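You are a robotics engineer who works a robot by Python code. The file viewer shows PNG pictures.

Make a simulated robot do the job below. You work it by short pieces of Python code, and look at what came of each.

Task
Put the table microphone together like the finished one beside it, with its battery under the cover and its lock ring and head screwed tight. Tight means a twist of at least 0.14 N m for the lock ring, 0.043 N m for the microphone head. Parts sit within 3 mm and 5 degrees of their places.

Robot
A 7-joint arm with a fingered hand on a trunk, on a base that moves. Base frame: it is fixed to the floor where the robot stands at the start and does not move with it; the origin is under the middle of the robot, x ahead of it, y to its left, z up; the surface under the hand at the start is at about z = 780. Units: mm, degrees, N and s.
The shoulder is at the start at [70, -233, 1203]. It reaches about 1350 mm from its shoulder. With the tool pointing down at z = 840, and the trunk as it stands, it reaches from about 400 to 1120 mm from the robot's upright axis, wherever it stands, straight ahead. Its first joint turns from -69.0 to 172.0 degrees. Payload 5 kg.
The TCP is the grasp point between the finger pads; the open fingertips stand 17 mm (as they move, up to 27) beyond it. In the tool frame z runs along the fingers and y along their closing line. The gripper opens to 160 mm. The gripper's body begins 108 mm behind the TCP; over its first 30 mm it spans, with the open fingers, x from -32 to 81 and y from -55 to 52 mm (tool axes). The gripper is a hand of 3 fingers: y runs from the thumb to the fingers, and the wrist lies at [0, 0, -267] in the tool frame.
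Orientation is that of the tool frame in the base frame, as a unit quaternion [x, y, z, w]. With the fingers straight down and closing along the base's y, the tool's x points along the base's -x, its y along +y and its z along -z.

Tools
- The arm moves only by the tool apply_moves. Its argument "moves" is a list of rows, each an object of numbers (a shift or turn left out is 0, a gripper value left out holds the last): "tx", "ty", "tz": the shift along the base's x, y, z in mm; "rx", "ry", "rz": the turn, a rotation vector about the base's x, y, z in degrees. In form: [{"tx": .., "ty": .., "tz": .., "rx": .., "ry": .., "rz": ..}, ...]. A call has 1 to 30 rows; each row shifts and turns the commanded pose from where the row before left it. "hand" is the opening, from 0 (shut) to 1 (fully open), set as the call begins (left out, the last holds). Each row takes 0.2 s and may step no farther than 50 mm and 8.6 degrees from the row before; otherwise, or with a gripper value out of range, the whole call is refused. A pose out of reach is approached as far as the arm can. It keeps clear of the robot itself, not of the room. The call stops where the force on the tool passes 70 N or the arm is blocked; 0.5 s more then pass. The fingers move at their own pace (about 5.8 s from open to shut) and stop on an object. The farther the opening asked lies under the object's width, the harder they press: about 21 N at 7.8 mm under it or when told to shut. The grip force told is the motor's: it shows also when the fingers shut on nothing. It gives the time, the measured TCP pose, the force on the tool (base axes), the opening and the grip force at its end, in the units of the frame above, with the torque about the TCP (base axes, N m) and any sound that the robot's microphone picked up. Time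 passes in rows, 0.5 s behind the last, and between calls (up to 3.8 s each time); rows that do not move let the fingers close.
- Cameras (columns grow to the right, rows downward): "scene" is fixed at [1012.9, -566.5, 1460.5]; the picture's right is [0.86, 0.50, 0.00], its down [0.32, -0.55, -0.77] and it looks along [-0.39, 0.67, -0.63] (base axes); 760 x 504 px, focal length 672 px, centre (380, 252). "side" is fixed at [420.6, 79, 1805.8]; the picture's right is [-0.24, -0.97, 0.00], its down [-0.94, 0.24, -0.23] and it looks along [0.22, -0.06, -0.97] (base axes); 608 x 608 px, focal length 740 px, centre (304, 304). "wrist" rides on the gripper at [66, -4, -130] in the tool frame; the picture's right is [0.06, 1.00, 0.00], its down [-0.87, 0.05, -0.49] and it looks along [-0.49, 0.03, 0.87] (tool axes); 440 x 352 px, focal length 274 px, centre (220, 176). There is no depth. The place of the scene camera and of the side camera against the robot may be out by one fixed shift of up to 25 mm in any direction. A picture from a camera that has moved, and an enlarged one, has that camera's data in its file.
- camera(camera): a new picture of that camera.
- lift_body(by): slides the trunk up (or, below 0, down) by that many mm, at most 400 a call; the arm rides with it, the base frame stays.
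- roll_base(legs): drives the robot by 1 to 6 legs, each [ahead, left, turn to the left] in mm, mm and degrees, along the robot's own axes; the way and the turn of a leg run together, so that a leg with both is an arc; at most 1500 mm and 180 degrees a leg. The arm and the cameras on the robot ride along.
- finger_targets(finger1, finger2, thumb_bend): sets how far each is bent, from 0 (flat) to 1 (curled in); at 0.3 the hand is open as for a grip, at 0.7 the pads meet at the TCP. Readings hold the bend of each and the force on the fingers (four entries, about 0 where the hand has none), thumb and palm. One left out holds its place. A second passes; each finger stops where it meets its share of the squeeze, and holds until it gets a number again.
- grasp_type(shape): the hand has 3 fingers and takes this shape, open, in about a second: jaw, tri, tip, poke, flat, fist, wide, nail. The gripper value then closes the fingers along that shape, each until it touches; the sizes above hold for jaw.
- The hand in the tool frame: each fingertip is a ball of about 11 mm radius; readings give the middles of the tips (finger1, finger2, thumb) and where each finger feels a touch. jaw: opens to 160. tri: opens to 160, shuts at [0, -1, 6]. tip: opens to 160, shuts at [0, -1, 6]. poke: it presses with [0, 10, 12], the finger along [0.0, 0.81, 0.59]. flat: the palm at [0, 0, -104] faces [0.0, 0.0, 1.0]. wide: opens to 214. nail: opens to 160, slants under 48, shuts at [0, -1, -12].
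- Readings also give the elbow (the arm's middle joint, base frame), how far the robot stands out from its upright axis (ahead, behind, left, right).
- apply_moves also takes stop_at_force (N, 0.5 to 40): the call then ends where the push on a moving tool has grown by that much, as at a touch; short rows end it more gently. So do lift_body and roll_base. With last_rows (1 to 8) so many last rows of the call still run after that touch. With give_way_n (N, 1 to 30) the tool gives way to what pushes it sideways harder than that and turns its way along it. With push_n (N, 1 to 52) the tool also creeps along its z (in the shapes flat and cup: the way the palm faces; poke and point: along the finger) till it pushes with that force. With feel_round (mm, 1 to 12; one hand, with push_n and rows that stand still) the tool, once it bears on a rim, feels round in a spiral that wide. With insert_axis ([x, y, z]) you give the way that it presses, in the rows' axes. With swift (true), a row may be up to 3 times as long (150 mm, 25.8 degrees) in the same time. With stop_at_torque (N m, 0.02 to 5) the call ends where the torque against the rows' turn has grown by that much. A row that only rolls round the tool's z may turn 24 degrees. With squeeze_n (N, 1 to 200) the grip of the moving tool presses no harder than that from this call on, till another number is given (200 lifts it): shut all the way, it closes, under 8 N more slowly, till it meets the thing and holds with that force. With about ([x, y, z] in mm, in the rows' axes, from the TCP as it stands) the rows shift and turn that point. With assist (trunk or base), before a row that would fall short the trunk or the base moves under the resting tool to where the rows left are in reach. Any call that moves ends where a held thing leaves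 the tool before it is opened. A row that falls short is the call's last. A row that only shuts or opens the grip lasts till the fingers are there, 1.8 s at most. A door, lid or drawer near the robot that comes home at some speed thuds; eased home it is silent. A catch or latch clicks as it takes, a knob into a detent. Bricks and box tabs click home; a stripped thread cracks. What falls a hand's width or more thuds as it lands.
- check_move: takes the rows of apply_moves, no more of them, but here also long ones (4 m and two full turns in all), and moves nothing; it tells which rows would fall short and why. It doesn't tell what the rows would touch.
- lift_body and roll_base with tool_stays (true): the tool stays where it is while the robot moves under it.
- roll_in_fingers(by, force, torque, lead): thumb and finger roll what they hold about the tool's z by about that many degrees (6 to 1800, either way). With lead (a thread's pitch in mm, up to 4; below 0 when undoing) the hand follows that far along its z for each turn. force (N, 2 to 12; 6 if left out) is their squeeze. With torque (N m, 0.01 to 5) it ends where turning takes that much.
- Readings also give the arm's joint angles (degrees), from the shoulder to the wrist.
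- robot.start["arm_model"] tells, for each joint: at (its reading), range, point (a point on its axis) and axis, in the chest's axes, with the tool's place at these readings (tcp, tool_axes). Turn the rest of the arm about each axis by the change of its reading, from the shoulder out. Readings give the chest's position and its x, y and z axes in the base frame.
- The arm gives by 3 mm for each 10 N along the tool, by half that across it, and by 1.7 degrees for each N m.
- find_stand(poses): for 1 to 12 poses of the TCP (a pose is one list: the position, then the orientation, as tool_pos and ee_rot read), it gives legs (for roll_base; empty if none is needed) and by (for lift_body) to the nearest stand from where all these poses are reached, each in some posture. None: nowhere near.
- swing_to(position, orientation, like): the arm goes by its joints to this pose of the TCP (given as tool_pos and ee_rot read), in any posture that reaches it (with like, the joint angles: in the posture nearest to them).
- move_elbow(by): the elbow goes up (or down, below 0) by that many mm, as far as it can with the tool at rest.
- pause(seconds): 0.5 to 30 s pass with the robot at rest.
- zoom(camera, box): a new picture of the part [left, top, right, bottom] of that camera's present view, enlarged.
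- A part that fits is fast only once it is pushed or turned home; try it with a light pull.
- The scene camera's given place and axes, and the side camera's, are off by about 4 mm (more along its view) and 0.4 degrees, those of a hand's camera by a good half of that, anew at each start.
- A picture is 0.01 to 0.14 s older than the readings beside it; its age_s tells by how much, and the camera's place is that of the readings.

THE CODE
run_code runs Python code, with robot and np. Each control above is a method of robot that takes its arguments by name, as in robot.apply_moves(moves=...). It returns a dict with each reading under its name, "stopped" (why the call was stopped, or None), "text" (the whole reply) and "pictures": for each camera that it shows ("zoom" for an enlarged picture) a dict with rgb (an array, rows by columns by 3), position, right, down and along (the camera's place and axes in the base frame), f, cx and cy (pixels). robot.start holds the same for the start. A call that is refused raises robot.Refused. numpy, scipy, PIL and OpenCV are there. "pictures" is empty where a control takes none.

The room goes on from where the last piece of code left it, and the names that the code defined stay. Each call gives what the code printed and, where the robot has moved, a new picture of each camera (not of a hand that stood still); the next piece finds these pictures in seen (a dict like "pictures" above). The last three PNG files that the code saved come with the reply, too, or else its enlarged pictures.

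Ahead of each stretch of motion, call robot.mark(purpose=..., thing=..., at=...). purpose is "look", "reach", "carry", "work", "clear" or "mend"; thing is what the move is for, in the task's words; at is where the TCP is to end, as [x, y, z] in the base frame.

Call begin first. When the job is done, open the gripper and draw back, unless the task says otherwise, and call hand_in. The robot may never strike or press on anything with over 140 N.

Request:
begin()

```text
The code runs in /workdir/runs/start0.
time_s: 0.0
tool_pos: [694.0, -26.9, 1031.8]
ee_rot: [0.0, 1.0, 0.0, -0.001]
wrist_force: [-0.8, -0.1, 0.0]
torque: [0.01, -0.02, -0.02]
finger_gap: 159.9
finger_force: 0.0
shape: jaw
bend: [0.3, 0.3, 0.3]
finger forces: [0.1, 0.1, 0.0, 0.0, 0.0, 0.0]
fingertips: [[15.5, 89.7, 7.4], [-15.0, 90.9, 7.1], [-0.4, -92.3, 4.2]]
joint angles: [115.0, 24.4, -99.8, 108.2, -83.7, 21.6, 83.0]
elbow: [549.5, -432.2, 1420.0]
trunk travel left (down, up): [-593.0, 347.0]
robot x, y, heading: [0.1, -0.9, -0.2]
stands out: [747.0, 280.0, 280.0, 515.0]
chest position: [5.8, -3.8, 1202.8]
chest axes: [[1.0, 0.0, -0.0047], [0.0, 1.0, 0.0028], [0.0047, -0.0028, 1.0]]
at 0 s; pictures: scene, wrist, side
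```

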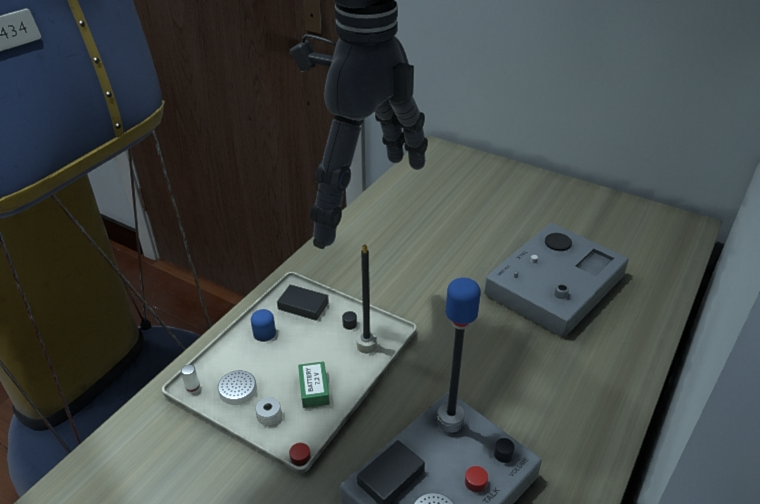

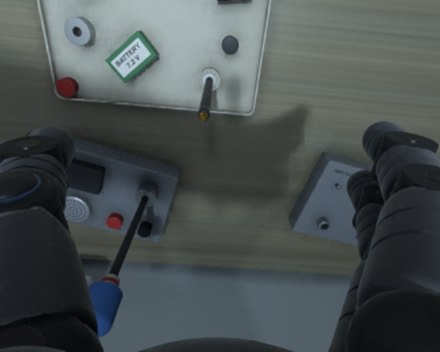

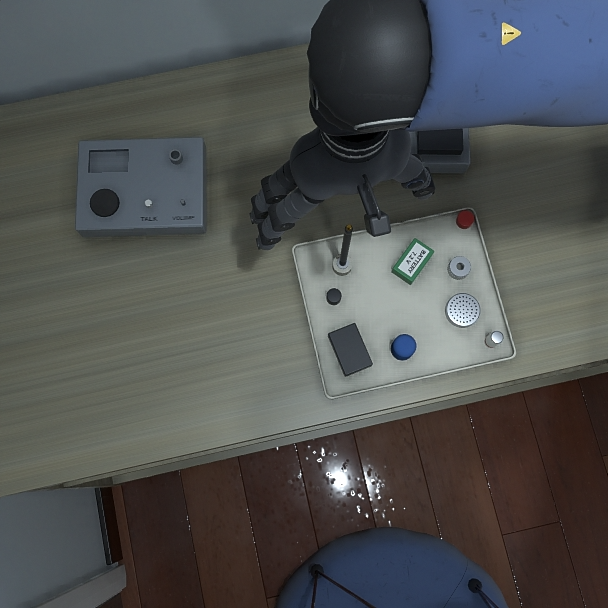

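```python
from PIL import Image
import os
print(robot.start.keys())
for k,v in robot.start.items():
    if k not in('pictures','text'): print(k,v)
for k,p in robot.start['pictures'].items():
    print(k,{a:b for a,b in p.items() if a!='rgb'})
def Z(cam,box,name=None):
    r=robot.zoom(camera=cam,box=box)
    p=r['pictures']['zoom']
    if name: Image.fromarray(p['rgb']).save(name+'.png')
    return p
z1=Z('scene',[330,264,570,504],'a')
z2=Z('scene',[470,200,640,350],'b')
z3=Z('scene',[160,230,430,480],'c')
print({a:b for a,b in z1.items() if a!='rgb'}, z1['rgb'].shape)
```

```text
dict_keys(['stopped', 'text', 'time_s', 'tool_pos', 'ee_rot', 'wrist_force', 'torque', 'finger_gap', 'finger_force', 'shape', 'bend', 'finger forces', 'fingertips', 'joint angles', 'elbow', 'trunk travel left (down, up)', 'robot x, y, heading', 'stands out', 'chest position', 'chest axes', 'pictures', 'arm_model'])
stopped None
time_s 0.0
tool_pos [694.0, -26.9, 1031.8]
ee_rot [0.0, 1.0, 0.0, -0.001]
wrist_force [-0.8, -0.1, 0.0]
torque [0.01, -0.02, -0.02]
finger_gap 159.9
finger_force 0.0
shape jaw
bend [0.3, 0.3, 0.3]
finger forces [0.1, 0.1, 0.0, 0.0, 0.0, 0.0]
fingertips [[15.5, 89.7, 7.4], [-15.0, 90.9, 7.1], [-0.4, -92.3, 4.2]]
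joint angles [115.0, 24.4, -99.8, 108.2, -83.7, 21.6, 83.0]
elbow [549.5, -432.2, 1420.0]
trunk travel left (down, up) [-593.0, 347.0]
robot x, y, heading [0.1, -0.9, -0.2]
stands out [747.0, 280.0, 280.0, 515.0]
chest position [5.8, -3.8, 1202.8]
chest axes [[1.0, 0.0, -0.0047], [0.0, 1.0, 0.0028], [0.0047, -0.0028, 1.0]]
arm_model {'at': [115.0, 24.41, -99.77, 108.2, -83.74, 21.57, 83.04], 'range': [[-66.0, 170.0], [-23.0, 147.0], [-147.0, 147.0], [2.0, 144.0], [-84.0, 84.0], [-115.0, 115.0], [-172.0, 172.0]], 'point': [[64.4, -142.0, 1.2], [64.4, -229.9, 1.5], [203.1, -299.3, 67.2], [543.4, -427.6, 221.1], [646.6, -15.5, 190.8], [681.7, -20.1, 103.5], [682.2, -20.4, 48.5]], 'axis': [[0.0, -1.0, 0.0028], [0.4269, -0.0025, -0.9043], [0.8235, -0.4122, 0.3898], [-0.3573, 0.1571, 0.9207], [0.92, -0.1112, 0.3759], [0.1215, 0.9926, -0.0037], [0.0084, -0.0048, -1.0]], 'slides': [False, False, False, False, False, False, False], 'tcp': [684.0, -21.4, -163.2], 'tool_axes': [[-1.0, 0.0003, -0.0084], [0.0003, 1.0, -0.0048], [0.0084, -0.0048, -1.0]]}
scene {'position': array([1012.9, -566.5, 1460.5]), 'right': array([0.8643, 0.503 , 0.    ]), 'down': array([ 0.3182, -0.5468, -0.7744]), 'along': array([-0.3895,  0.6693, -0.6327]), 'f': 671.5, 'cx': 380.0, 'cy': 252.0, 'age_s': 0.055}
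wrist {'position': array([ 627.8,  -31.9, 1163. ]), 'right': array([-6.220e-02,  9.981e-01,  9.000e-04]), 'down': array([0.8698, 0.0537, 0.4905]), 'along': array([ 0.4895,  0.0312, -0.8715]), 'f': 274.0, 'cx': 220.0, 'cy': 176.0, 'age_s': 0.021}
side {'position': array([ 420.6,   79. , 1805.8]), 'right': array([-0.2446, -0.9696,  0.    ]), 'down': array([-0.9437,  0.238 , -0.2298]), 'along': array([ 0.2228, -0.0562, -0.9732]), 'f': 740.5, 'cx': 304.0, 'cy': 304.0, 'age_s': 0.051}
{'position': array([1012.9, -566.5, 1460.5]), 'right': array([0.8643, 0.503 , 0.    ]), 'down': array([ 0.3182, -0.5468, -0.7744]), 'along': array([-0.3895,  0.6693, -0.6327]), 'f': 1410.1, 'cx': 233.0, 'cy': -25.2, 'age_s': 0.055} (504, 760, 3)
at 0 s; pictures: a.png, b.png, c.png
```

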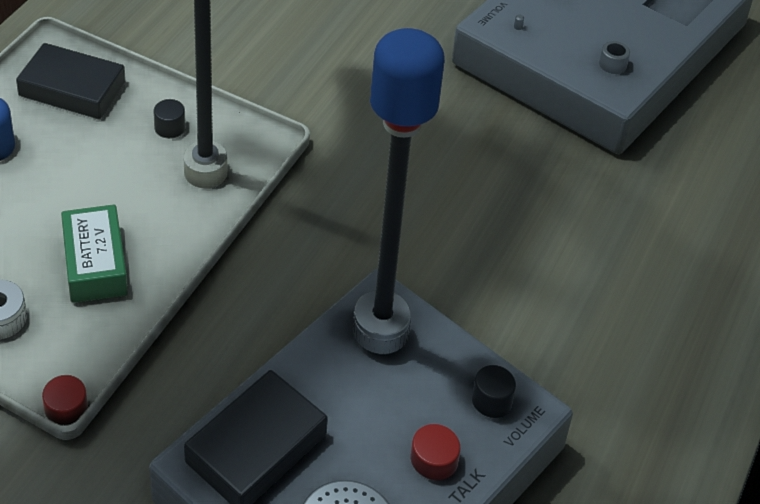

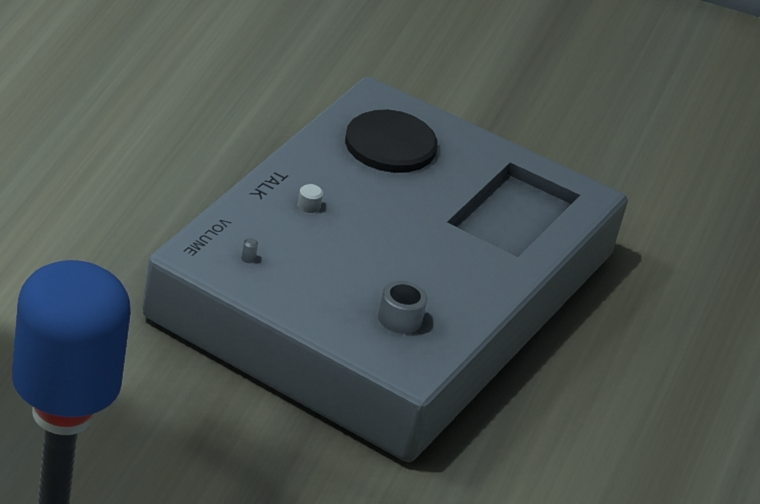

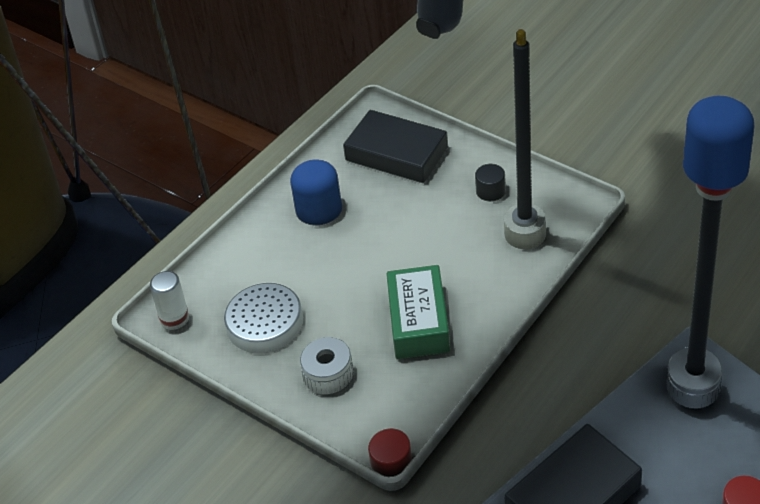

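```python
s1=Z('side',[66,110,216,260],'a')
s2=Z('side',[285,180,525,420],'b')
w1=Z('wrist',[30,120,250,340],'c')
print({a:b for a,b in s1.items() if a!='rgb'}, s1['rgb'].shape)
print({a:b for a,b in s2.items() if a!='rgb'}, s2['rgb'].shape)
```

```text
{'position': array([ 420.6,   79. , 1805.8]), 'right': array([-0.2446, -0.9696,  0.    ]), 'down': array([-0.9437,  0.238 , -0.2298]), 'along': array([ 0.2228, -0.0562, -0.9732]), 'f': 3001.6, 'cx': 964.7, 'cy': 786.3, 'age_s': 0.051} (608, 608, 3)
{'position': array([ 420.6,   79. , 1805.8]), 'right': array([-0.2446, -0.9696,  0.    ]), 'down': array([-0.9437,  0.238 , -0.2298]), 'along': array([ 0.2228, -0.0562, -0.9732]), 'f': 1876.0, 'cx': 48.1, 'cy': 314.1, 'age_s': 0.051} (608, 608, 3)
at 0 s; pictures: a.png, b.png, c.png
```

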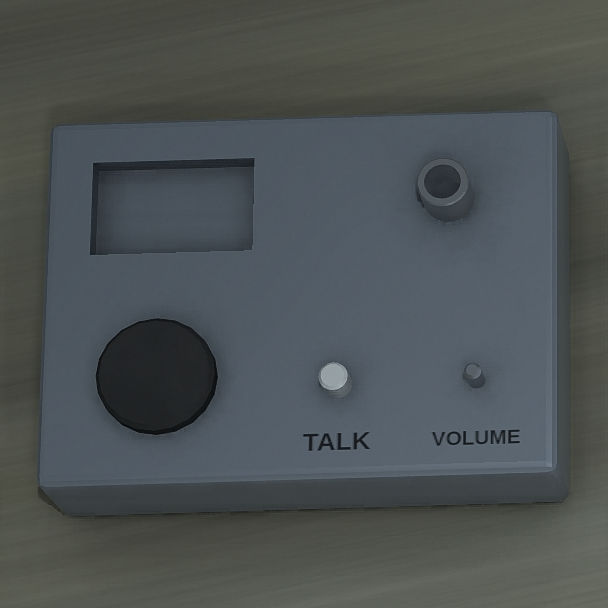

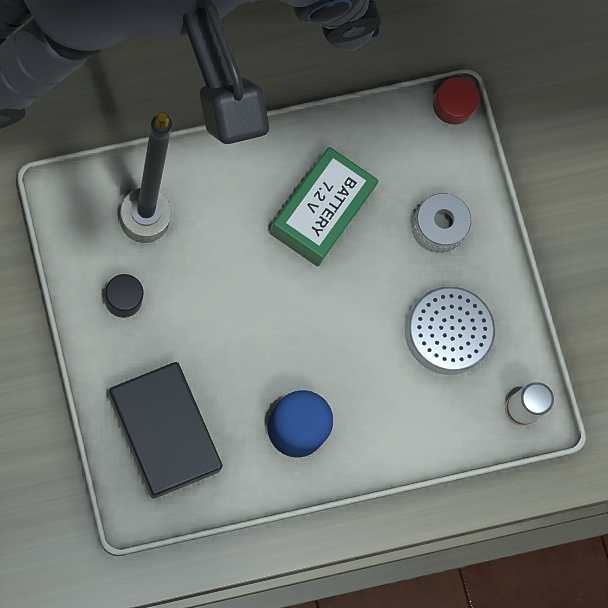

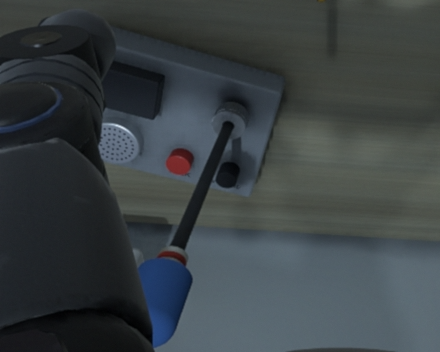

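```python
def ZC(cam,cx,cy,half,name=None):
    W,H={'scene':(760,504),'side':(608,608),'wrist':(440,352)}[cam]
    hx=half*W/H
    return Z(cam,[cx-hx,cy-half,cx+hx,cy+half],name)
za=ZC('scene',362,300,62,'a')
zb=ZC('scene',232,395,42,'b')
zc=ZC('scene',462,315,42,'c')
print({a:b for a,b in za.items() if a!='rgb'})
```

```text
{'position': array([1012.9, -566.5, 1460.5]), 'right': array([0.8643, 0.503 , 0.    ]), 'down': array([ 0.3182, -0.5468, -0.7744]), 'along': array([-0.3895,  0.6693, -0.6327]), 'f': 2729.1, 'cx': 453.2, 'cy': 56.9, 'age_s': 0.055}
at 0 s; pictures: a.png, b.png, c.png
```

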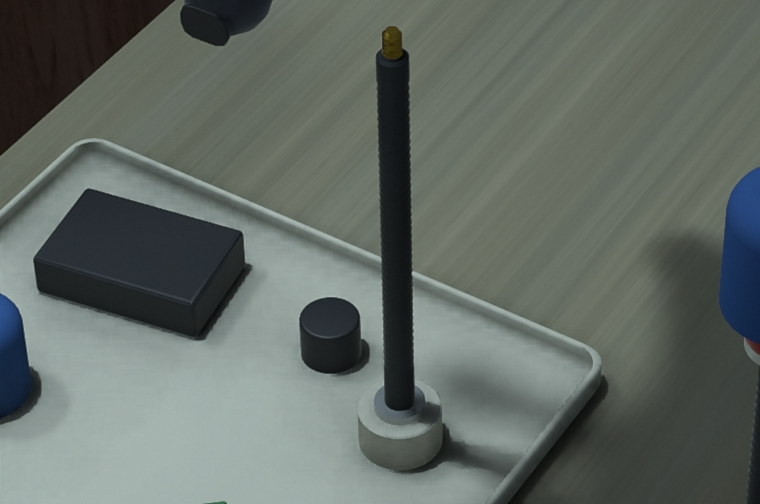

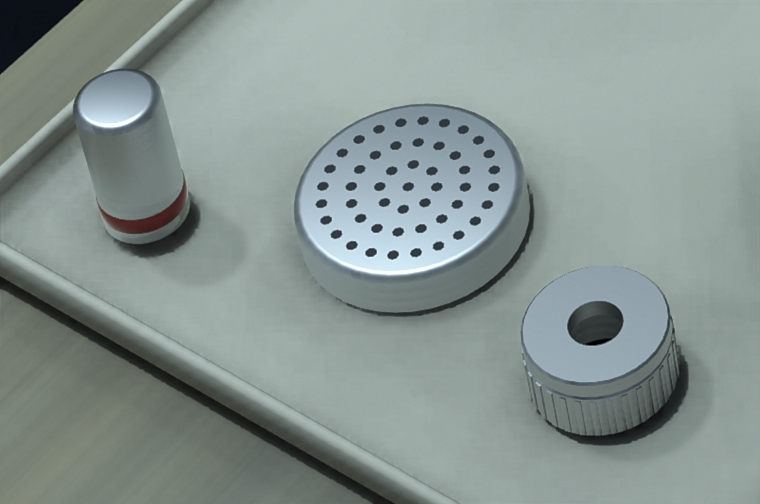

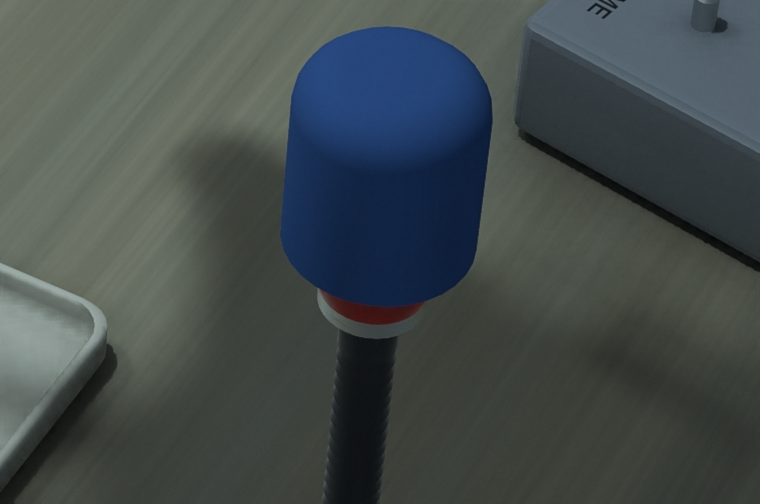

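```python
zd=ZC('scene',305,415,55,'a')
ze=ZC('scene',545,275,42,'b')
zf=ZC('scene',445,450,54,'c')
```

```text
at 0 s; pictures: a.png, b.png, c.png
```

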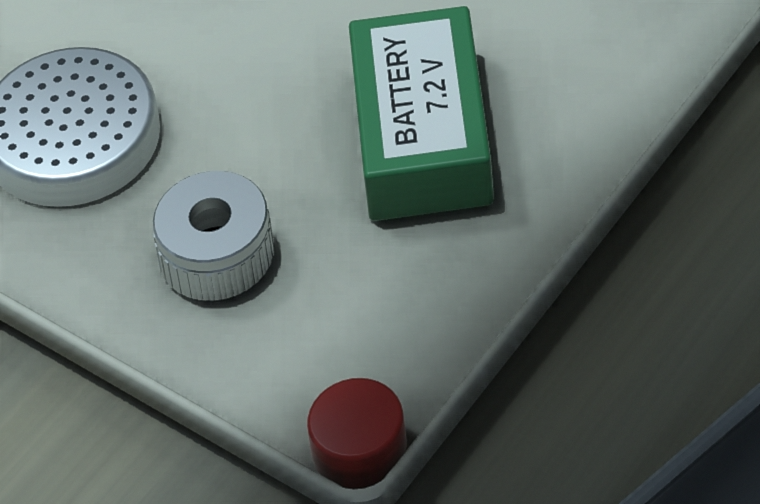

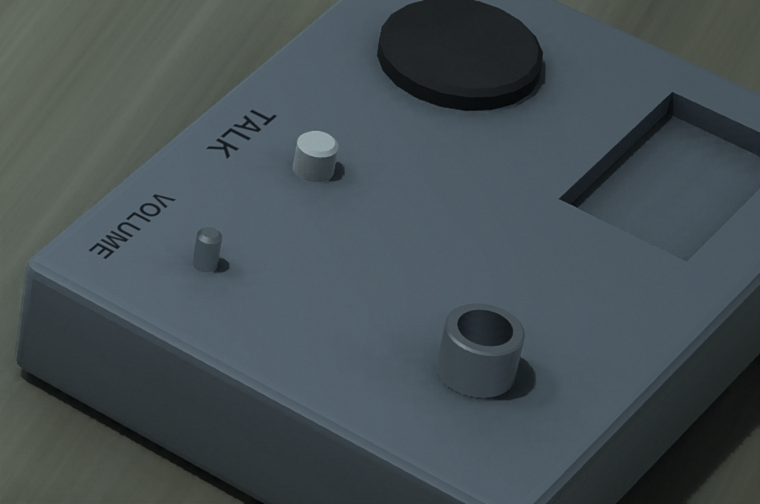

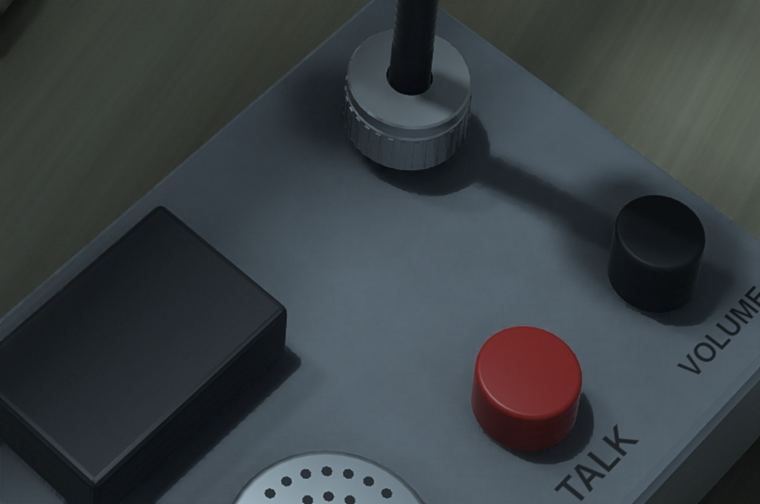

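```python
sa=ZC('side',345,270,50,'a')
sb=ZC('side',375,340,50,'b')
sc=ZC('side',470,305,52,'c')
```

```text
at 0 s; pictures: a.png, b.png, c.png
```

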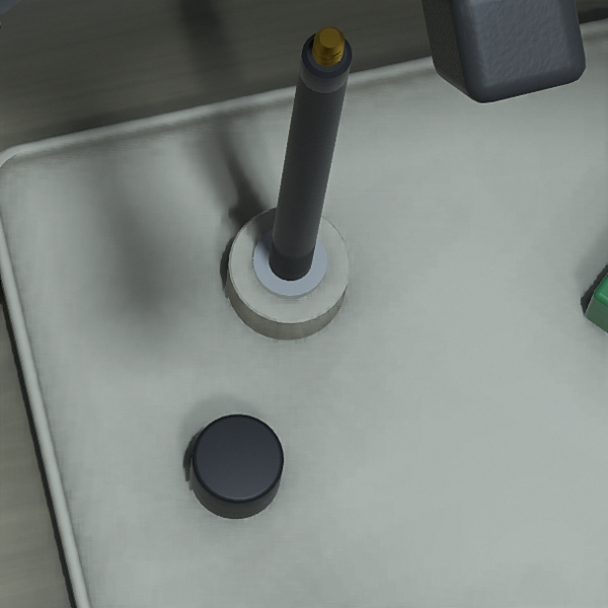

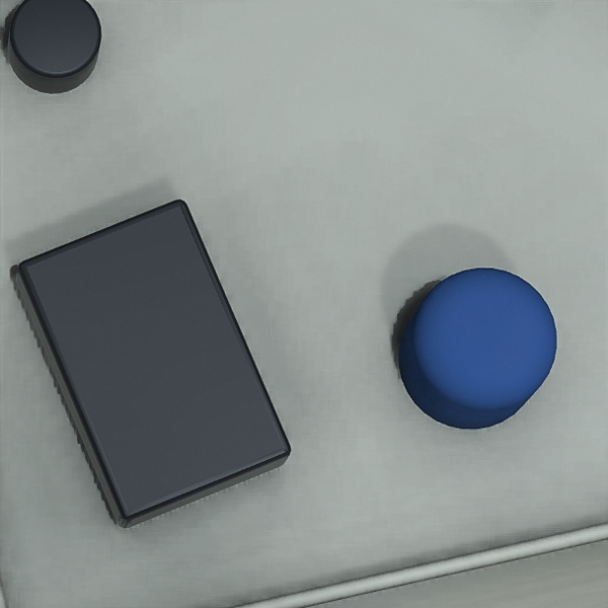

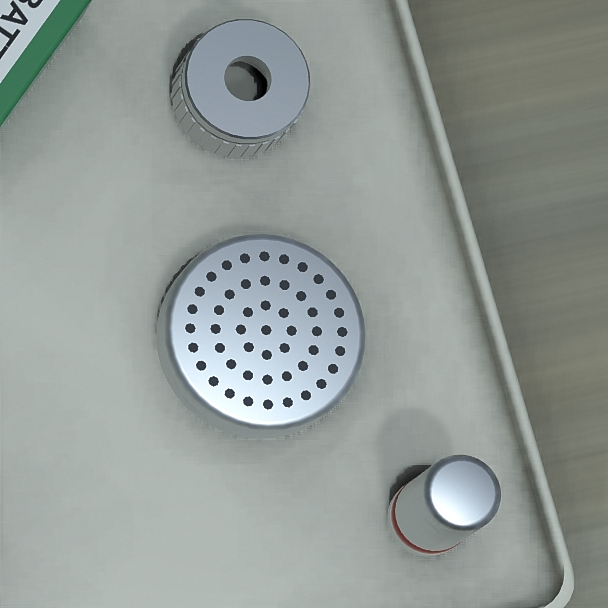

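```python
sd=ZC('side',435,245,50,'a')
wa=ZC('wrist',105,55,55,'b')
wb=ZC('wrist',215,65,65,'c')
```

```text
at 0 s; pictures: a.png, b.png, c.png
```

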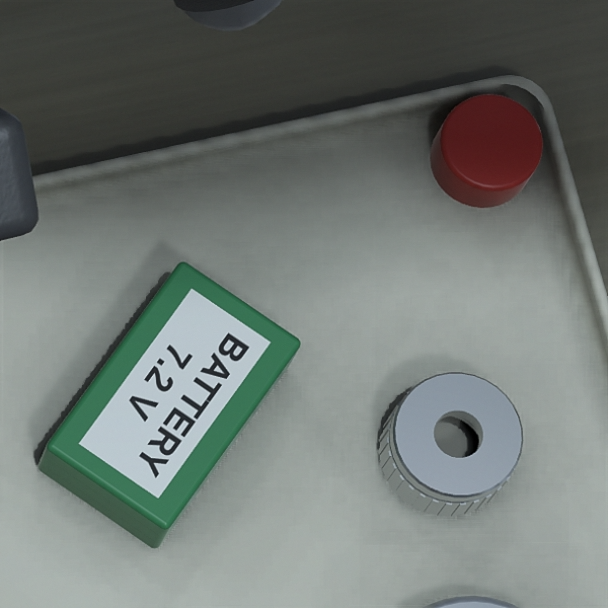

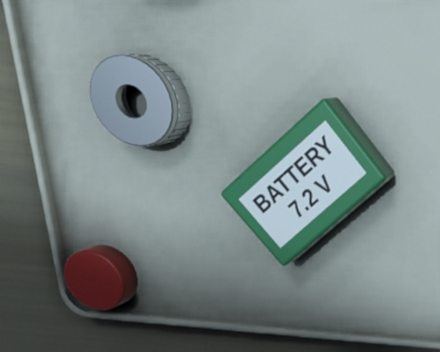

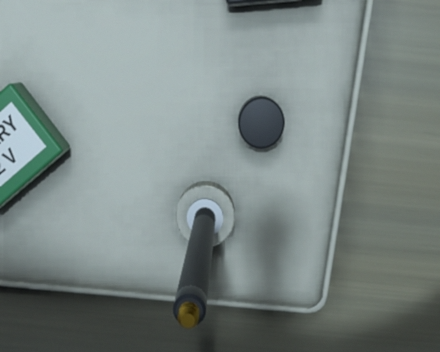

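```python
np.set_printoptions(precision=2,suppress=True,linewidth=160)
def ray(p,u,v):
    d=np.array(p['along'])+np.array(p['right'])*(u-p['cx'])/p['f']+np.array(p['down'])*(v-p['cy'])/p['f']
    return np.array(p['position'],float),d/np.linalg.norm(d)
def proj(p,X):
    d=np.array(X,float)-p['position']
    z=d@p['along']
    return np.stack([p['cx']+p['f']*(d@p['right'])/z,p['cy']+p['f']*(d@p['down'])/z],-1)
def atz(p,u,v,z):
    o,d=ray(p,u,v); return o+d*(z-o[2])/d[2]
def tri(obs):
    A=np.zeros((3,3));b=np.zeros(3)
    R=[ray(*o) for o in obs]
    for o,d in R:
        M=np.eye(3)-np.outer(d,d);A+=M;b+=M@o
    X=np.linalg.solve(A,b)
    return X,[round(float(np.linalg.norm(np.cross(X-o,d))),2) for o,d in R]
OBS={
'ring':[(zb,595.5,323.5),(sc,247.5,78.5),(wa,131.5,101)],
'grille':[(zb,408.3,186.7),(sc,266.3,330.3)],
'head':[(zb,114,99),(sc,463.5,492)],
'knob':[(za,330,317),(sa,238.5,458),(wb,261.3,122)],
'stemtip':[(za,392.5,32),(sa,330,39),(wb,188,317)],
'flange':[(za,399.5,403),(sa,290,260.5),(wb,205,216)],
'button':[(zd,355.5,419),(sd,491.5,142),(wa,94,280)],
'bat1':[(zd,349,21),(sd,164.5,531),(wa,327,98)],
'bat2':[(zd,468,6),(sd,46,446),(wa,387,177)],
'bat3':[(zd,490,159),(sd,183,261),(wa,284,266)],
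'bat4':[(zd,365,175),(sd,302,342),(wa,221,193)],
'cov1':[(za,89,188),(sb,124,520)],
'cov2':[(za,243,232),(sb,18,265)],
'cov3':[(za,193,304),(sb,184,198)],
'cov4':[(za,34,258),(sb,291,452)],
'socket':[(ze,485,327),(s1,442,181.5)],
'talk':[(ze,317,142),(s1,333,376)],
'vol':[(ze,209,234),(s1,472.5,372)],
'spk':[(z2,391.5,137.5),(s1,156,374.5)],
'bay1':[(z2,510.5,163),(s1,90,255)],
'bay2':[(z2,580.5,195),(s1,93,163)],
'bay3':[(z2,519,256),(s1,255,158)],
'bay4':[(z2,447,222),(s1,252,250)],
}
P={}
for k,o in OBS.items():
    X,r=tri(o[:2]);P[k]=X
    s=''
    if len(o)>2: s=str(atz(*o[2],X[2])-X)+' '+str(tri(o))
    print(k,X,r,s)
```

```text
ring [ 646.56 -201.8   815.5 ] [0.5, 0.5] [ 0.76 11.07  0.  ] (array([ 646.45, -198.74,  810.7 ]), [2.01, 4.62, 5.43])
grille [ 587.91 -189.79  808.82] [0.72, 0.72] 
head [ 536.76 -215.87  832.35] [0.95, 0.95] 
knob [648.92 -22.09 814.  ] [0.57, 0.57] [1.44 3.74 0.  ] (array([649.3 , -20.65, 813.5 ]), [1.74, 1.14, 2.55])
stemtip [690.26 -45.24 969.3 ] [0.81, 0.81] [-1.75  5.11  0.  ] (array([689.56, -43.03, 968.05]), [1.48, 2.47, 2.9])
flange [690.48 -45.33 815.71] [0.85, 0.85] [-0.66  4.78  0.  ] (array([690.15, -43.36, 814.45]), [1.72, 2.03, 2.78])
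button [ 713.2  -231.05  812.16] [0.39, 0.39] [-2.37 12.39  0.  ] (array([ 712.66, -227.92,  806.29]), [1.72, 5.2, 5.42])
bat1 [ 640.29 -130.48  816.71] [0.06, 0.06] [1.78 8.57 0.  ] (array([ 640.58, -127.53,  813.65]), [2.26, 3.49, 4.96])
bat2 [ 665.93 -109.82  817.28] [0.25, 0.25] [0.27 7.66 0.  ] (array([ 665.83, -107.  ,  814.67]), [1.88, 3.2, 4.29])
bat3 [ 700.79 -151.93  818.51] [0.1, 0.1] [-1.15  9.55  0.  ] (array([ 700.43, -148.73,  814.57]), [1.57, 4.22, 4.85])
bat4 [ 675.48 -172.83  818.6 ] [0.26, 0.26] [-0.29 10.33  0.  ] (array([ 675.25, -169.62,  814.27]), [1.8, 4.43, 5.18])
cov1 [538.46  -8.35 811.27] [0.01, 0.01] 
cov2 [599.37  -0.32 812.16] [0.56, 0.56] 
cov3 [605.16 -40.04 813.58] [0.15, 0.15] 
cov4 [544.04 -48.09 812.29] [0.13, 0.13] 
socket [889.28 144.47 846.57] [2.84, 2.84] 
talk [831.51 195.72 840.16] [2.75, 2.75] 
vol [821.38 149.39 840.85] [2.36, 2.36] 
spk [848.49 254.88 835.77] [3.01, 3.01] 
bay1 [899.13 269.68 831.54] [3.26, 3.26] 
bay2 [932.25 262.21 832.41] [3.47, 3.47] 
bay3 [920.39 207.04 833.33] [2.88, 2.88] 
bay4 [887.18 214.75 832.24] [2.95, 2.95]
at 0 s; pictures: none, as the robot has not moved
```

```python
h1=ZC('scene',365,185,75,'a')
h2=ZC('side',275,210,50,'b')
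h3=ZC('side',400,190,55,'c')
from scipy.spatial.transform import Rotation as Rot
st=robot.start
R0=Rot.from_quat(st['ee_rot']).as_matrix()
for t in st['fingertips']:
    X=np.array(st['tool_pos'])+R0@np.array(t)
    print(X,proj(h1,X),proj(h2,X),proj(h3,X))
print(st['text'])
```

```text
[ 678.49   62.8  1024.43] [505.4  169.45] [219.81 503.43] [-463.41  595.86]
[ 708.99   64.   1024.67] [580.97 189.72] [174.82 350.59] [-504.31  456.91]
[ 694.39 -119.2  1027.6 ] [267.68 442.5 ] [1159.91  187.68] [391.23 308.81]
time_s: 0.0
tool_pos: [694.0, -26.9, 1031.8]
ee_rot: [0.0, 1.0, 0.0, -0.001]
wrist_force: [-0.8, -0.1, 0.0]
torque: [0.01, -0.02, -0.02]
finger_gap: 159.9
finger_force: 0.0
shape: jaw
bend: [0.3, 0.3, 0.3]
finger forces: [0.1, 0.1, 0.0, 0.0, 0.0, 0.0]
fingertips: [[15.5, 89.7, 7.4], [-15.0, 90.9, 7.1], [-0.4, -92.3, 4.2]]
joint angles: [115.0, 24.4, -99.8, 108.2, -83.7, 21.6, 83.0]
elbow: [549.5, -432.2, 1420.0]
trunk travel left (down, up): [-593.0, 347.0]
robot x, y, heading: [0.1, -0.9, -0.2]
stands out: [747.0, 280.0, 280.0, 515.0]
chest position: [5.8, -3.8, 1202.8]
chest axes: [[1.0, 0.0, -0.0047], [0.0, 1.0, 0.0028], [0.0047, -0.0028, 1.0]]
at 0 s; pictures: a.png, b.png, c.png
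```

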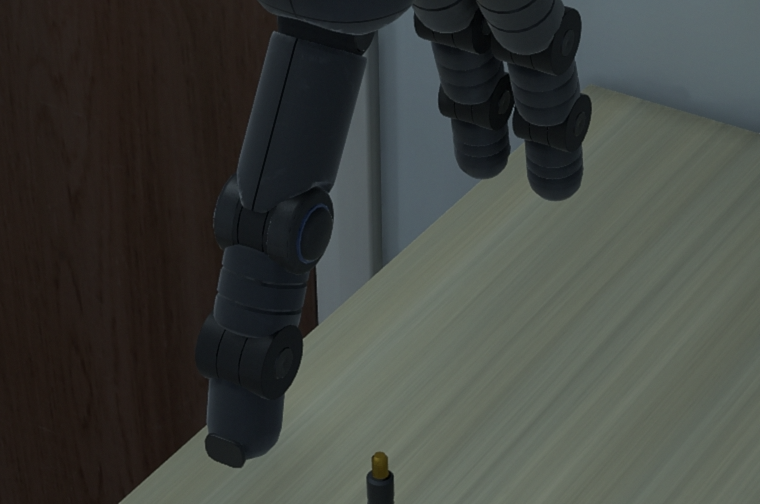

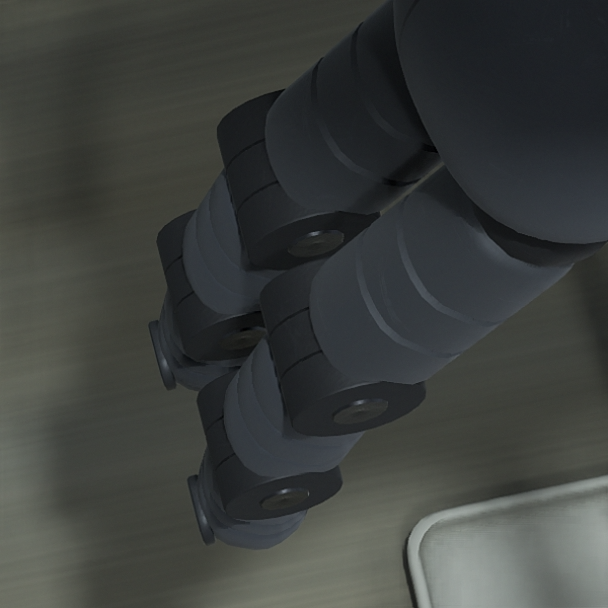

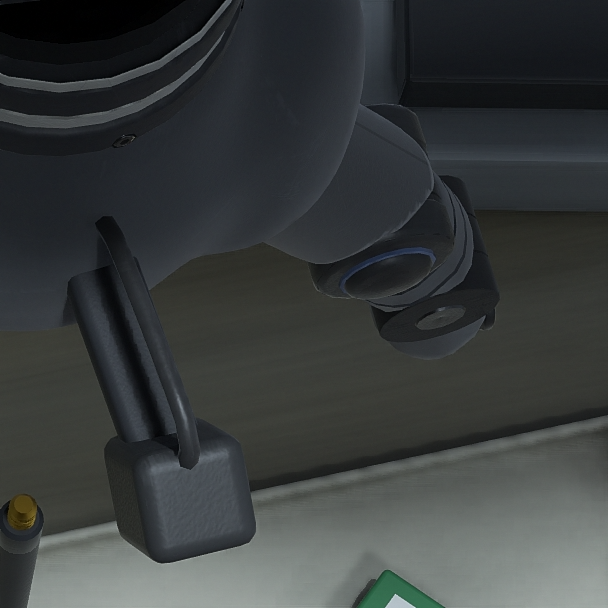

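```python
from scipy.optimize import least_squares
tips=[np.array(st['tool_pos'])+R0@np.array(t) for t in st['fingertips']]
print(tri([(h1,481,153),(h2,256,489)])[0]-tips[0], tri([(h1,244,424),(h3,432,307)])[0]-tips[2])
SCP=np.array(st['pictures']['scene']['position']);SDP=np.array(st['pictures']['side']['position'])
def camname(p):
    if np.allclose(p['position'],SCP): return 'scene'
    if np.allclose(p['position'],SDP): return 'side'
    return 'wrist'
CAL=np.zeros(21)
def cor(p,cal=None):
    cal=CAL if cal is None else cal
    n=camname(p);q={k:p[k] for k in('f','cx','cy')}
    A=np.stack([p['right'],p['down'],p['along']],1)
    i={'scene':3,'side':9,'wrist':15}[n]
    q['position']=np.array(p['position'])+A@cal[i:i+3]+(cal[:3] if n!='wrist' else 0)
    A2=A@Rot.from_rotvec(np.radians(cal[i+3:i+6])).as_matrix()
    q['right'],q['down'],q['along']=A2.T
    return q
KNOWN=[(h1,481,153,tips[0],1.0),(h1,554,173,tips[1],1.0),(h1,244,424,tips[2],1.0),(h2,256,489,tips[0],1.2),(h3,432,307,tips[2],1.2)]
LEVEL=[['bat1','bat2','bat3','bat4'],['cov1','cov2','cov3','cov4'],['bay1','bay2','bay3','bay4']]
def bundle(verbose=True):
    global CAL,P
    names=list(OBS)
    x0=np.concatenate([CAL]+[tri([(cor(p),u,v) for p,u,v in OBS[k]])[0] for k in names])
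    sig=np.array([15]*3+[3,3,5,.3,.3,.3]*2+[1.5,1.5,2.5,.2,.2,.2])
    def res(x):
        cal=x[:21];X={k:x[21+3*i:24+3*i] for i,k in enumerate(names)}
        r=list(cal/sig);cc={}
        def C(p):
            if id(p) not in cc: cc[id(p)]=cor(p,cal)
            return cc[id(p)]
        for k in names:
            for p,u,v in OBS[k]:
                q=C(p);s=((X[k]-q['position'])@q['along'])/q['f']
                r+=list((proj(q,X[k])-[u,v])*s/(0.5 if k[:3] in('bat','cov') else 0.3))
        for p,u,v,Y,sg in KNOWN:
            q=C(p);s=((Y-q['position'])@q['along'])/q['f']
            r+=list((proj(q,Y)-[u,v])*s/sg)
        for L in LEVEL:
            z=np.array([X[k][2] for k in L]);r+=list((z-z.mean())/0.3)
        r+=list((X['stemtip']-X['flange'])[:2]/0.6)
        return np.array(r)
    s=least_squares(res,x0)
    CAL=s.x[:21];P={k:s.x[21+3*i:24+3*i] for i,k in enumerate(names)}
    cov=np.linalg.inv(s.jac.T@s.jac);sd_=np.sqrt(np.diag(cov))
    print('cost',s.cost,len(s.fun)-len(s.x),CAL)
    if verbose:
        for i,k in enumerate(names): print(k,P[k],sd_[21+3*i:24+3*i],tri([(cor(p),u,v) for p,u,v in OBS[k]])[1])
bundle()
```

```text
[-3.96 -7.8  10.36] [-4.68 -5.59  9.09]
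cost 15.050969083985107 65 [ 7.56  1.44 -8.37 -0.12  0.49 -6.14  0.16  0.08  0.13 -1.66  1.33  2.98 -0.26 -0.12 -0.03  1.42  2.49 -1.64 -0.09  0.14 -0.03]
ring [ 650.25 -196.09  801.29] [0.88 1.1  1.82] [0.03, 0.03, 0.05]
grille [ 591.27 -184.1   795.5 ] [1.01 1.12 1.91] [0.05, 0.05]
head [ 539.91 -210.44  819.77] [1.16 1.23 1.79] [0.13, 0.13]
knob [653.05 -15.42 801.55] [0.79 0.84 1.92] [0.09, 0.11, 0.11]
stemtip [694.56 -38.63 958.12] [0.6  0.69 0.93] [0.09, 0.05, 0.14]
flange [694.65 -38.59 802.41] [0.74 0.81 1.84] [0.07, 0.25, 0.2]
button [ 717.24 -225.63  796.75] [0.88 1.18 1.83] [0.12, 0.12, 0.21]
bat1 [ 644.32 -124.12  803.68] [0.86 0.94 1.8 ] [0.39, 0.11, 0.5]
bat2 [ 669.89 -103.35  803.76] [0.82 0.9  1.79] [0.12, 0.12, 0.16]
bat3 [ 705.03 -145.69  803.83] [0.83 0.97 1.79] [0.08, 0.29, 0.22]
bat4 [ 679.44 -166.8   803.87] [0.85 1.03 1.79] [0.03, 0.18, 0.17]
cov1 [542.19  -1.96 800.69] [1.16 0.96 2.04] [0.23, 0.23]
cov2 [603.3    6.3  800.72] [0.96 0.95 2.03] [0.01, 0.01]
cov3 [608.92 -33.38 800.88] [0.95 0.91 2.02] [0.19, 0.19]
cov4 [547.6  -41.71 800.79] [1.14 0.93 2.03] [0.16, 0.16]
socket [895.68 152.35 832.98] [1.27 1.51 1.82] [0.13, 0.13]
talk [837.42 203.57 827.56] [1.13 1.69 1.96] [0.09, 0.09]
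vol [827.12 157.1  828.03] [1.05 1.46 1.87] [0.05, 0.05]
spk [854.64 262.93 823.33] [1.25 2.   2.11] [0.03, 0.03]
bay1 [905.71 277.81 818.9 ] [1.44 2.11 2.09] [0.03, 0.03]
bay2 [939.2  270.58 819.06] [1.57 2.12 2.08] [0.13, 0.13]
bay3 [927.26 215.4  819.28] [1.47 1.85 2.04] [0.21, 0.21]
bay4 [893.63 222.85 819.06] [1.34 1.84 2.05] [0.01, 0.01]
at 0 s; pictures: none, as the robot has not moved
```

```python
import cv2
def circ(c,R,n=72,ax=(0,0,1)):
    ax=np.array(ax,float);ax/=np.linalg.norm(ax)
    e1=np.cross([0,1,0],ax);e1/=np.linalg.norm(e1);e2=np.cross(ax,e1)
    a=np.linspace(0,2*np.pi,n+1)
    return np.array(c)+R*(np.outer(np.cos(a),e1)+np.outer(np.sin(a),e2))
def overlay(p,curves,name,gain=1.0,sc=1,gam=1.0):
    q=cor(p);im=(255*np.clip(p['rgb']*gain/255.,0,1)**gam).astype(np.uint8)
    im=cv2.resize(im,None,fx=sc,fy=sc,interpolation=cv2.INTER_CUBIC).copy()
    cols=[(255,255,0),(255,0,255),(0,255,255),(0,255,0),(255,128,0)]
    for i,c in enumerate(curves):
        uv=(proj(q,c)*sc-0.5)*16
        cv2.polylines(im,[np.round(uv).astype(np.int32)],False,cols[i%5],1,cv2.LINE_AA,4)
    Image.fromarray(im).save(name+'.png')
def mmpp(p,X):
    q=cor(p);return ((np.array(X)-q['position'])@q['along'])/q['f']
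def zfront(p,c,R,v):
    # z at which lowest image point of the circle is at row v
    from scipy.optimize import brentq
    q=cor(p)
    return brentq(lambda z: proj(q,circ([c[0],c[1],z],R,360))[:,1].max()-v,600,1200)
for k,p,w,pp,vb in [('ring',sd,128,zb,436),('grille',sc,198,zb,312),('head',sc,77,zb,243),('knob',sa,91,za,372),('button',sd,103,zd,487),('flange',sa,120,za,469),('socket',ze,81,ze,396),('talk',ze,42,ze,181),('vol',ze,25,ze,271),('spk',s1,119,ze,110)]:
    D=w*mmpp(p,P[k]);print(k,'D',round(D,1),'top',round(P[k][2],1),'bottom',round(zfront(pp,P[k],D/2,vb),1))
print('flange D',74*mmpp(sa,P['flange']),'stem D',42*mmpp(sa,P['flange']),'stem top D',50*mmpp(sa,P['stemtip']),'stud',31*mmpp(sa,P['stemtip']),'ring hole',48*mmpp(sd,P['ring']),'socket hole',56*mmpp(ze,P['socket']))
for n in('bat','cov','bay'):
    Q=np.array([P[n+str(i)] for i in(1,2,3,4)])
    print(n,Q.mean(0),[ (round(np.linalg.norm(Q[(i+1)%4]-Q[i]),1), round(np.degrees(np.arctan2(*(Q[(i+1)%4]-Q[i])[1::-1])),1)) for i in range(4)])
print('bat bottom',zfront(zd,P['bat4'],0.01,223),'cov bottom',zfront(za,P['cov3'],0.01,337),'bay bottom',zfront(ze,P['bay1'],0.01,115))
for uv in [(53,125),(556,111),(555,470),(40,485)]: print(atz(cor(s1),*uv,819))
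for uv in [(17,165),(479,66),(588,450),(108,558)]: print('tray',atz(cor(s2),*uv,790))
print('foam',tri([(cor(z3),315,172),(cor(sb),487,335)]))
# finished
print('fin ring',tri([(cor(zf),409,77),(cor(w1),228,123)]),'fin button',tri([(cor(zf),528,371),(cor(w1),178.5,163)]),'fin knob',tri([(cor(zf),660,231),(cor(w1),226.5,178)]))
print('fin cover',tri([(cor(zf),161,206),(cor(w1),163,80)]),tri([(cor(zf),287,311),(cor(w1),153,120)]))
```

```text
ring D 29.3 top 801.3 bottom 784.4
grille D 46.8 top 795.5 bottom 783.9
head D 17.6 top 819.8 bottom 784.5
knob D 20.6 top 801.5 bottom 785.6
button D 24.1 top 796.8 bottom 785.6
flange D 27.5 top 802.4 bottom 785.6
socket D 18.6 top 833.0 bottom 820.0
talk D 10.3 top 827.6 bottom 819.4
vol D 6.0 top 828.0 bottom 818.9
spk D 40.8 top 823.3 bottom 819.5
flange D 16.946453160210137 stem D 9.618257199038185 stem top D 9.76549920809921 stud 6.05460950902151 ring hole 10.989447677035013 socket hole 12.882735762201083
bat [ 674.67 -134.99  803.78] [(np.float64(32.9), np.float64(39.1)), (np.float64(55.0), np.float64(-50.3)), (np.float64(33.2), np.float64(-140.5)), (np.float64(55.3), np.float64(129.5))]
cov [575.5  -17.69 800.77] [(np.float64(61.7), np.float64(7.7)), (np.float64(40.1), np.float64(-81.9)), (np.float64(61.9), np.float64(-172.3)), (np.float64(40.1), np.float64(97.8))]
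bay [916.45 246.66 819.08] [(np.float64(34.3), np.float64(-12.2)), (np.float64(56.5), np.float64(-102.2)), (np.float64(34.4), np.float64(167.5)), (np.float64(56.3), np.float64(77.6))]
bat bottom 784.093821892916 cov bottom 785.5455784582252 bay bottom 811.5384120539405
[957.03 281.73 819.  ]
[918.97 109.05 819.  ]
[789.15 137.8  819.  ]
[826.87 309.61 819.  ]
tray [741.14  23.43 790.  ]
tray [ 734.15 -244.47  790.  ]
tray [ 509.56 -237.01  790.  ]
tray [516.5   28.96 790.  ]
foam (array([560.2 , -87.78, 818.73]), [0.54, 0.54])
fin ring (array([ 854.6 , -121.87,  839.44]), [0.99, 0.99]) fin button (array([ 910.12, -175.41,  830.86]), [0.87, 0.87]) fin knob (array([ 922.62, -129.19,  834.98]), [0.92, 0.92])
fin cover (array([ 818.27, -177.71,  830.87]), [0.12, 0.12]) (array([ 857.84, -190.67,  835.02]), [0.19, 0.19])
at 0 s; pictures: none, as the robot has not moved
```

```python
c1=ZC('scene',303,455,25)
c2=ZC('side',463,222,25)
c3=ZC('wrist',68,84,25)
b=P['button']
cv=[circ(b,12),circ([b[0],b[1],784.5],12)]
overlay(c1,cv,'a',1.6);overlay(c2,cv,'b',1.5);overlay(c3,cv,'c',1.5,sc=2)
```

```text
at 0 s; pictures: a.png, b.png, c.png
```

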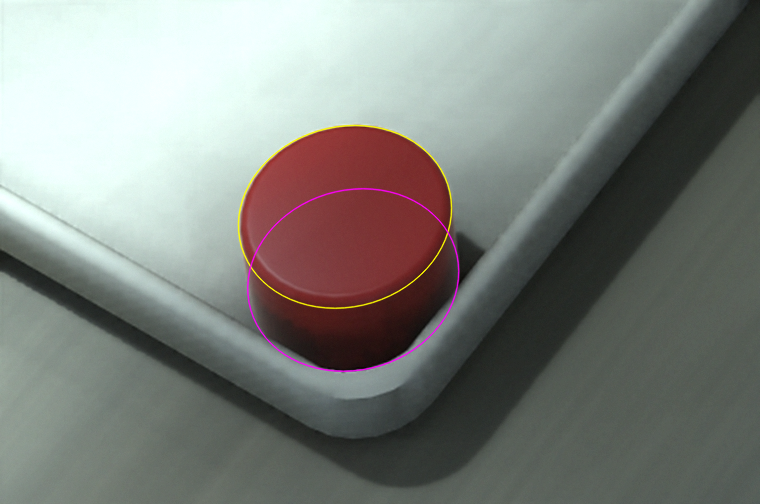

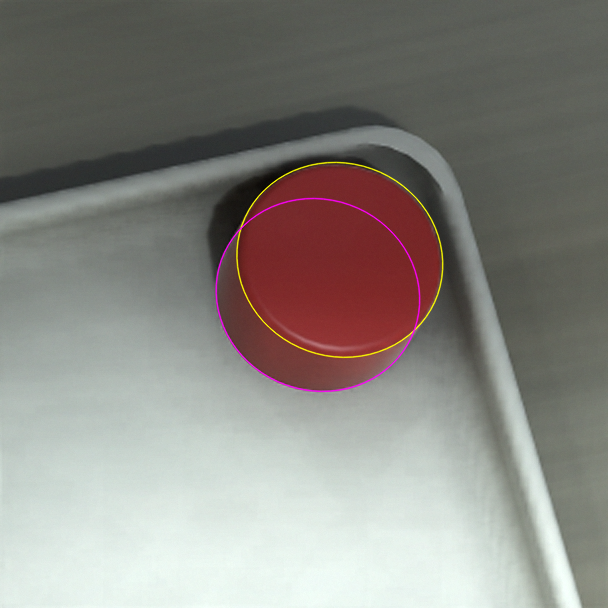

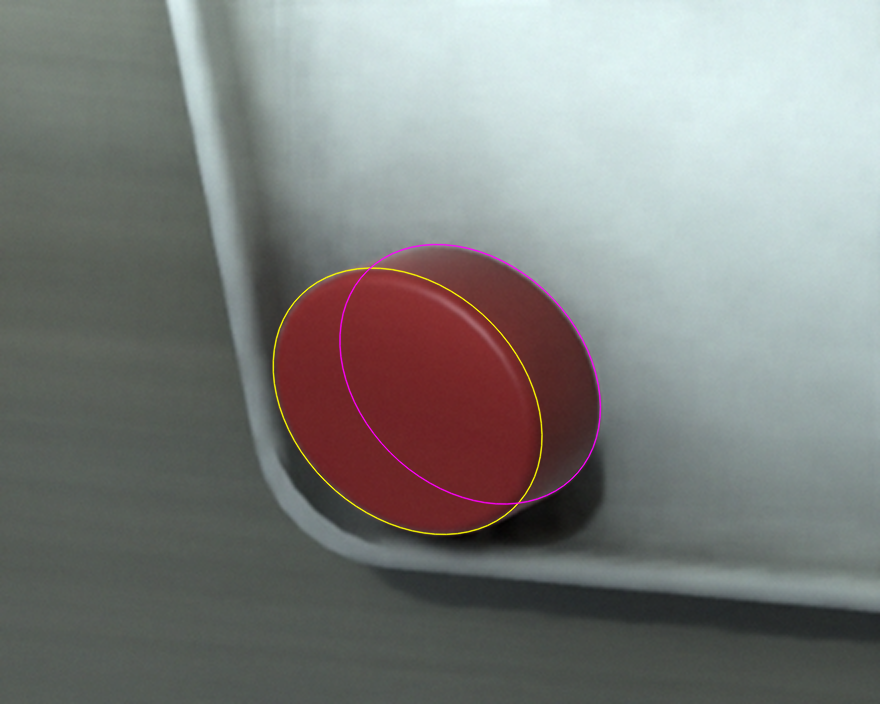

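```python
AM=st['arm_model']
CH=np.array(st['chest position']);CA=np.array(st['chest axes']).T
def fk(q,dz=0,allp=False):
    R=np.eye(3);t=np.zeros(3);pts=[]
    for i in range(7):
        a=np.array(AM['axis'][i]);p=np.array(AM['point'][i])
        pts.append(CH+CA@(R@p+t)+[0,0,dz])
        Ri=Rot.from_rotvec(a/np.linalg.norm(a)*np.radians(q[i]-AM['at'][i])).as_matrix()
        t=R@(p-Ri@p)+t;R=R@Ri
    pos=CH+CA@(R@np.array(AM['tcp'])+t)+[0,0,dz];Rt=CA@R@np.array(AM['tool_axes']).T
    return (pos,Rt,pts) if allp else (pos,Rt)
print(fk(st['joint angles'],allp=True))
RD=np.diag([-1.,1,-1])
def ori(yaw,tilt=0):
    # tilt>0: wrist leans to the tool's +x (camera) side
    return Rot.from_euler('z',yaw,degrees=True).as_matrix()@Rot.from_euler('y',-tilt,degrees=True).as_matrix()@RD
print(ori(0,30))
RG=np.array(AM['range'])
def ik(pos,R,q0,dz=0):
    q0=np.clip(q0,RG[:,0]+.01,RG[:,1]-.01)
    def res(q):
        p,Rt=fk(q,dz)
        return np.r_[p-pos,200*Rot.from_matrix(Rt@R.T).as_rotvec(),0.01*(q-q0)]
    s=least_squares(res,q0,bounds=(RG[:,0],RG[:,1]))
    return s.x,np.linalg.norm(s.fun[:6])
def longrows(p0,R0_,wps):
    rows=[]
    for p,R in wps:
        d=np.array(p)-p0;rv=np.degrees(Rot.from_matrix(R@R0_.T).as_rotvec())
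        rows.append(dict(tx=d[0],ty=d[1],tz=d[2],rx=rv[0],ry=rv[1],rz=rv[2]));p0=np.array(p,float);R0_=R
    return [{k:float(v) for k,v in r.items()} for r in rows]
p0=np.array(st['tool_pos'])
r=robot.check_move(moves=longrows(p0,R0,[([675,-135,1000],ori(-50.6)),([675,-135,805],ori(-50.6)),([675,-135,1000],ori(-50.6)),([916,246,900],ori(77.7)),([916,246,835],ori(77.7))]))
print(r['text'])
r=robot.check_move(moves=longrows(p0,R0,[([675,-135,1000],ori(-50.6)),([916,246,900],ori(-102.3)),([916,246,835],ori(-102.3))]))
print(r['text'])
q=np.array(st['joint angles'])
for p,R in [([675,-135,805],ori(-50.6)),([916,246,835],ori(77.7)),([896,152,835],ori(0)),([896,152,1030],ori(0))]:
    q,e=ik(np.array(p),R,q);print(q,e)
for tilt in(28,):
  for rng in (range(0,181,20),range(0,-181,-20)):
    qq=q.copy()
    for yaw in rng:
        qq,e=ik(np.array([896,152,835]),ori(yaw,tilt),qq);print(tilt,yaw,qq,round(e,1))
```

```text
(array([ 688.9 ,  -24.6 , 1036.08]), array([[-1., -0.,  0.],
       [-0.,  1., -0.],
       [-0., -0., -1.]]), [array([  70.21, -145.8 , 1203.3 ]), array([  70.21, -233.7 , 1203.35]), array([ 209.23, -303.26, 1268.21]), array([ 550.28, -431.93, 1420.15]), array([ 653.35,  -19.76, 1390.28]), array([ 688.03,  -24.1 , 1302.8 ]), array([ 688.23,  -24.24, 1247.8 ])])
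[[-0.87  0.    0.5 ]
 [ 0.    1.    0.  ]
 [-0.5   0.   -0.87]]
every row is in reach
fingertips at the last pose, as now bent (base frame): [[823.0, 251.0, 830.0], [830.0, 281.0, 830.0], [1004.0, 227.0, 832.0]]
every row is in reach
fingertips at the last pose, as now bent (base frame): [[1006.0, 242.0, 830.0], [999.0, 213.0, 830.0], [825.0, 266.0, 832.0]]
[  98.67   35.3  -106.86  113.96  -76.36    1.71  128.43] 0.0021054997203962715
[ 110.11  -20.69 -147.     54.72  -38.7    49.07   11.79] 0.010368905599079489
[ 108.16   -6.59 -130.16   65.6   -57.09   33.11   75.55] 0.0034122878590054032
[ 120.76   -7.11 -128.91   64.04  -63.95   45.57   71.11] 0.0009008687409543836
28 0 [ 113.08   -3.72 -131.11   88.    -49.1    -3.61   92.22] 0.0
28 20 [ 114.35    0.61 -133.77   91.45  -37.     -3.23   72.1 ] 0.0
28 40 [ 114.81    3.85 -136.74   91.62  -25.84    2.22   51.29] 0.0
28 60 [ 114.65    5.23 -139.9    88.77  -16.71   12.21   31.97] 0.0
28 80 [ 114.      4.39 -143.4    83.4    -9.42   25.12   15.  ] 0.0
28 100 [ 112.66    1.74 -147.     76.11   -3.68   39.29   -0.16] 0.0
28 120 [ 109.79   -0.89 -147.     67.43   -5.92   53.38  -19.2 ] 0.0
28 140 [ 106.78   -5.31 -147.     57.69  -15.29   66.44  -43.64] 0.0
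28 160 [ 100.71  -14.39 -147.     39.47  -54.48   77.93  -95.97] 2.9
28 180 [ 101.12  -17.03 -147.     38.93  -65.34   73.46 -122.55] 25.4
28 0 [ 113.08   -3.72 -131.11   88.    -49.1    -3.61   92.22] 0.0
28 -20 [ 111.07   -8.54 -129.32   81.32  -60.41    0.29  109.59] 0.0
28 -40 [ 108.16  -13.32 -128.38   71.48  -70.68    6.61  122.99] 0.0
28 -60 [ 104.32  -18.3  -128.75   58.14  -80.2    14.05  132.25] 0.0
28 -80 [ 102.33  -23.   -134.77   46.69  -84.     26.12  142.02] 7.3
28 -100 [ 101.98  -23.   -137.63   43.17  -84.     35.48  156.54] 25.2
28 -120 [ 101.21  -23.   -141.27   39.13  -84.     46.16  171.27] 36.6
28 -140 [  98.57  -23.   -147.     31.42  -84.     60.15  172.  ] 61.1
28 -160 [  95.94  -20.4  -147.     26.37  -84.     68.85  172.  ] 108.7
28 -180 [  93.    -17.67 -147.     21.9   -84.     78.07  172.  ] 159.5
at 0 s; pictures: scene, wrist, side
```

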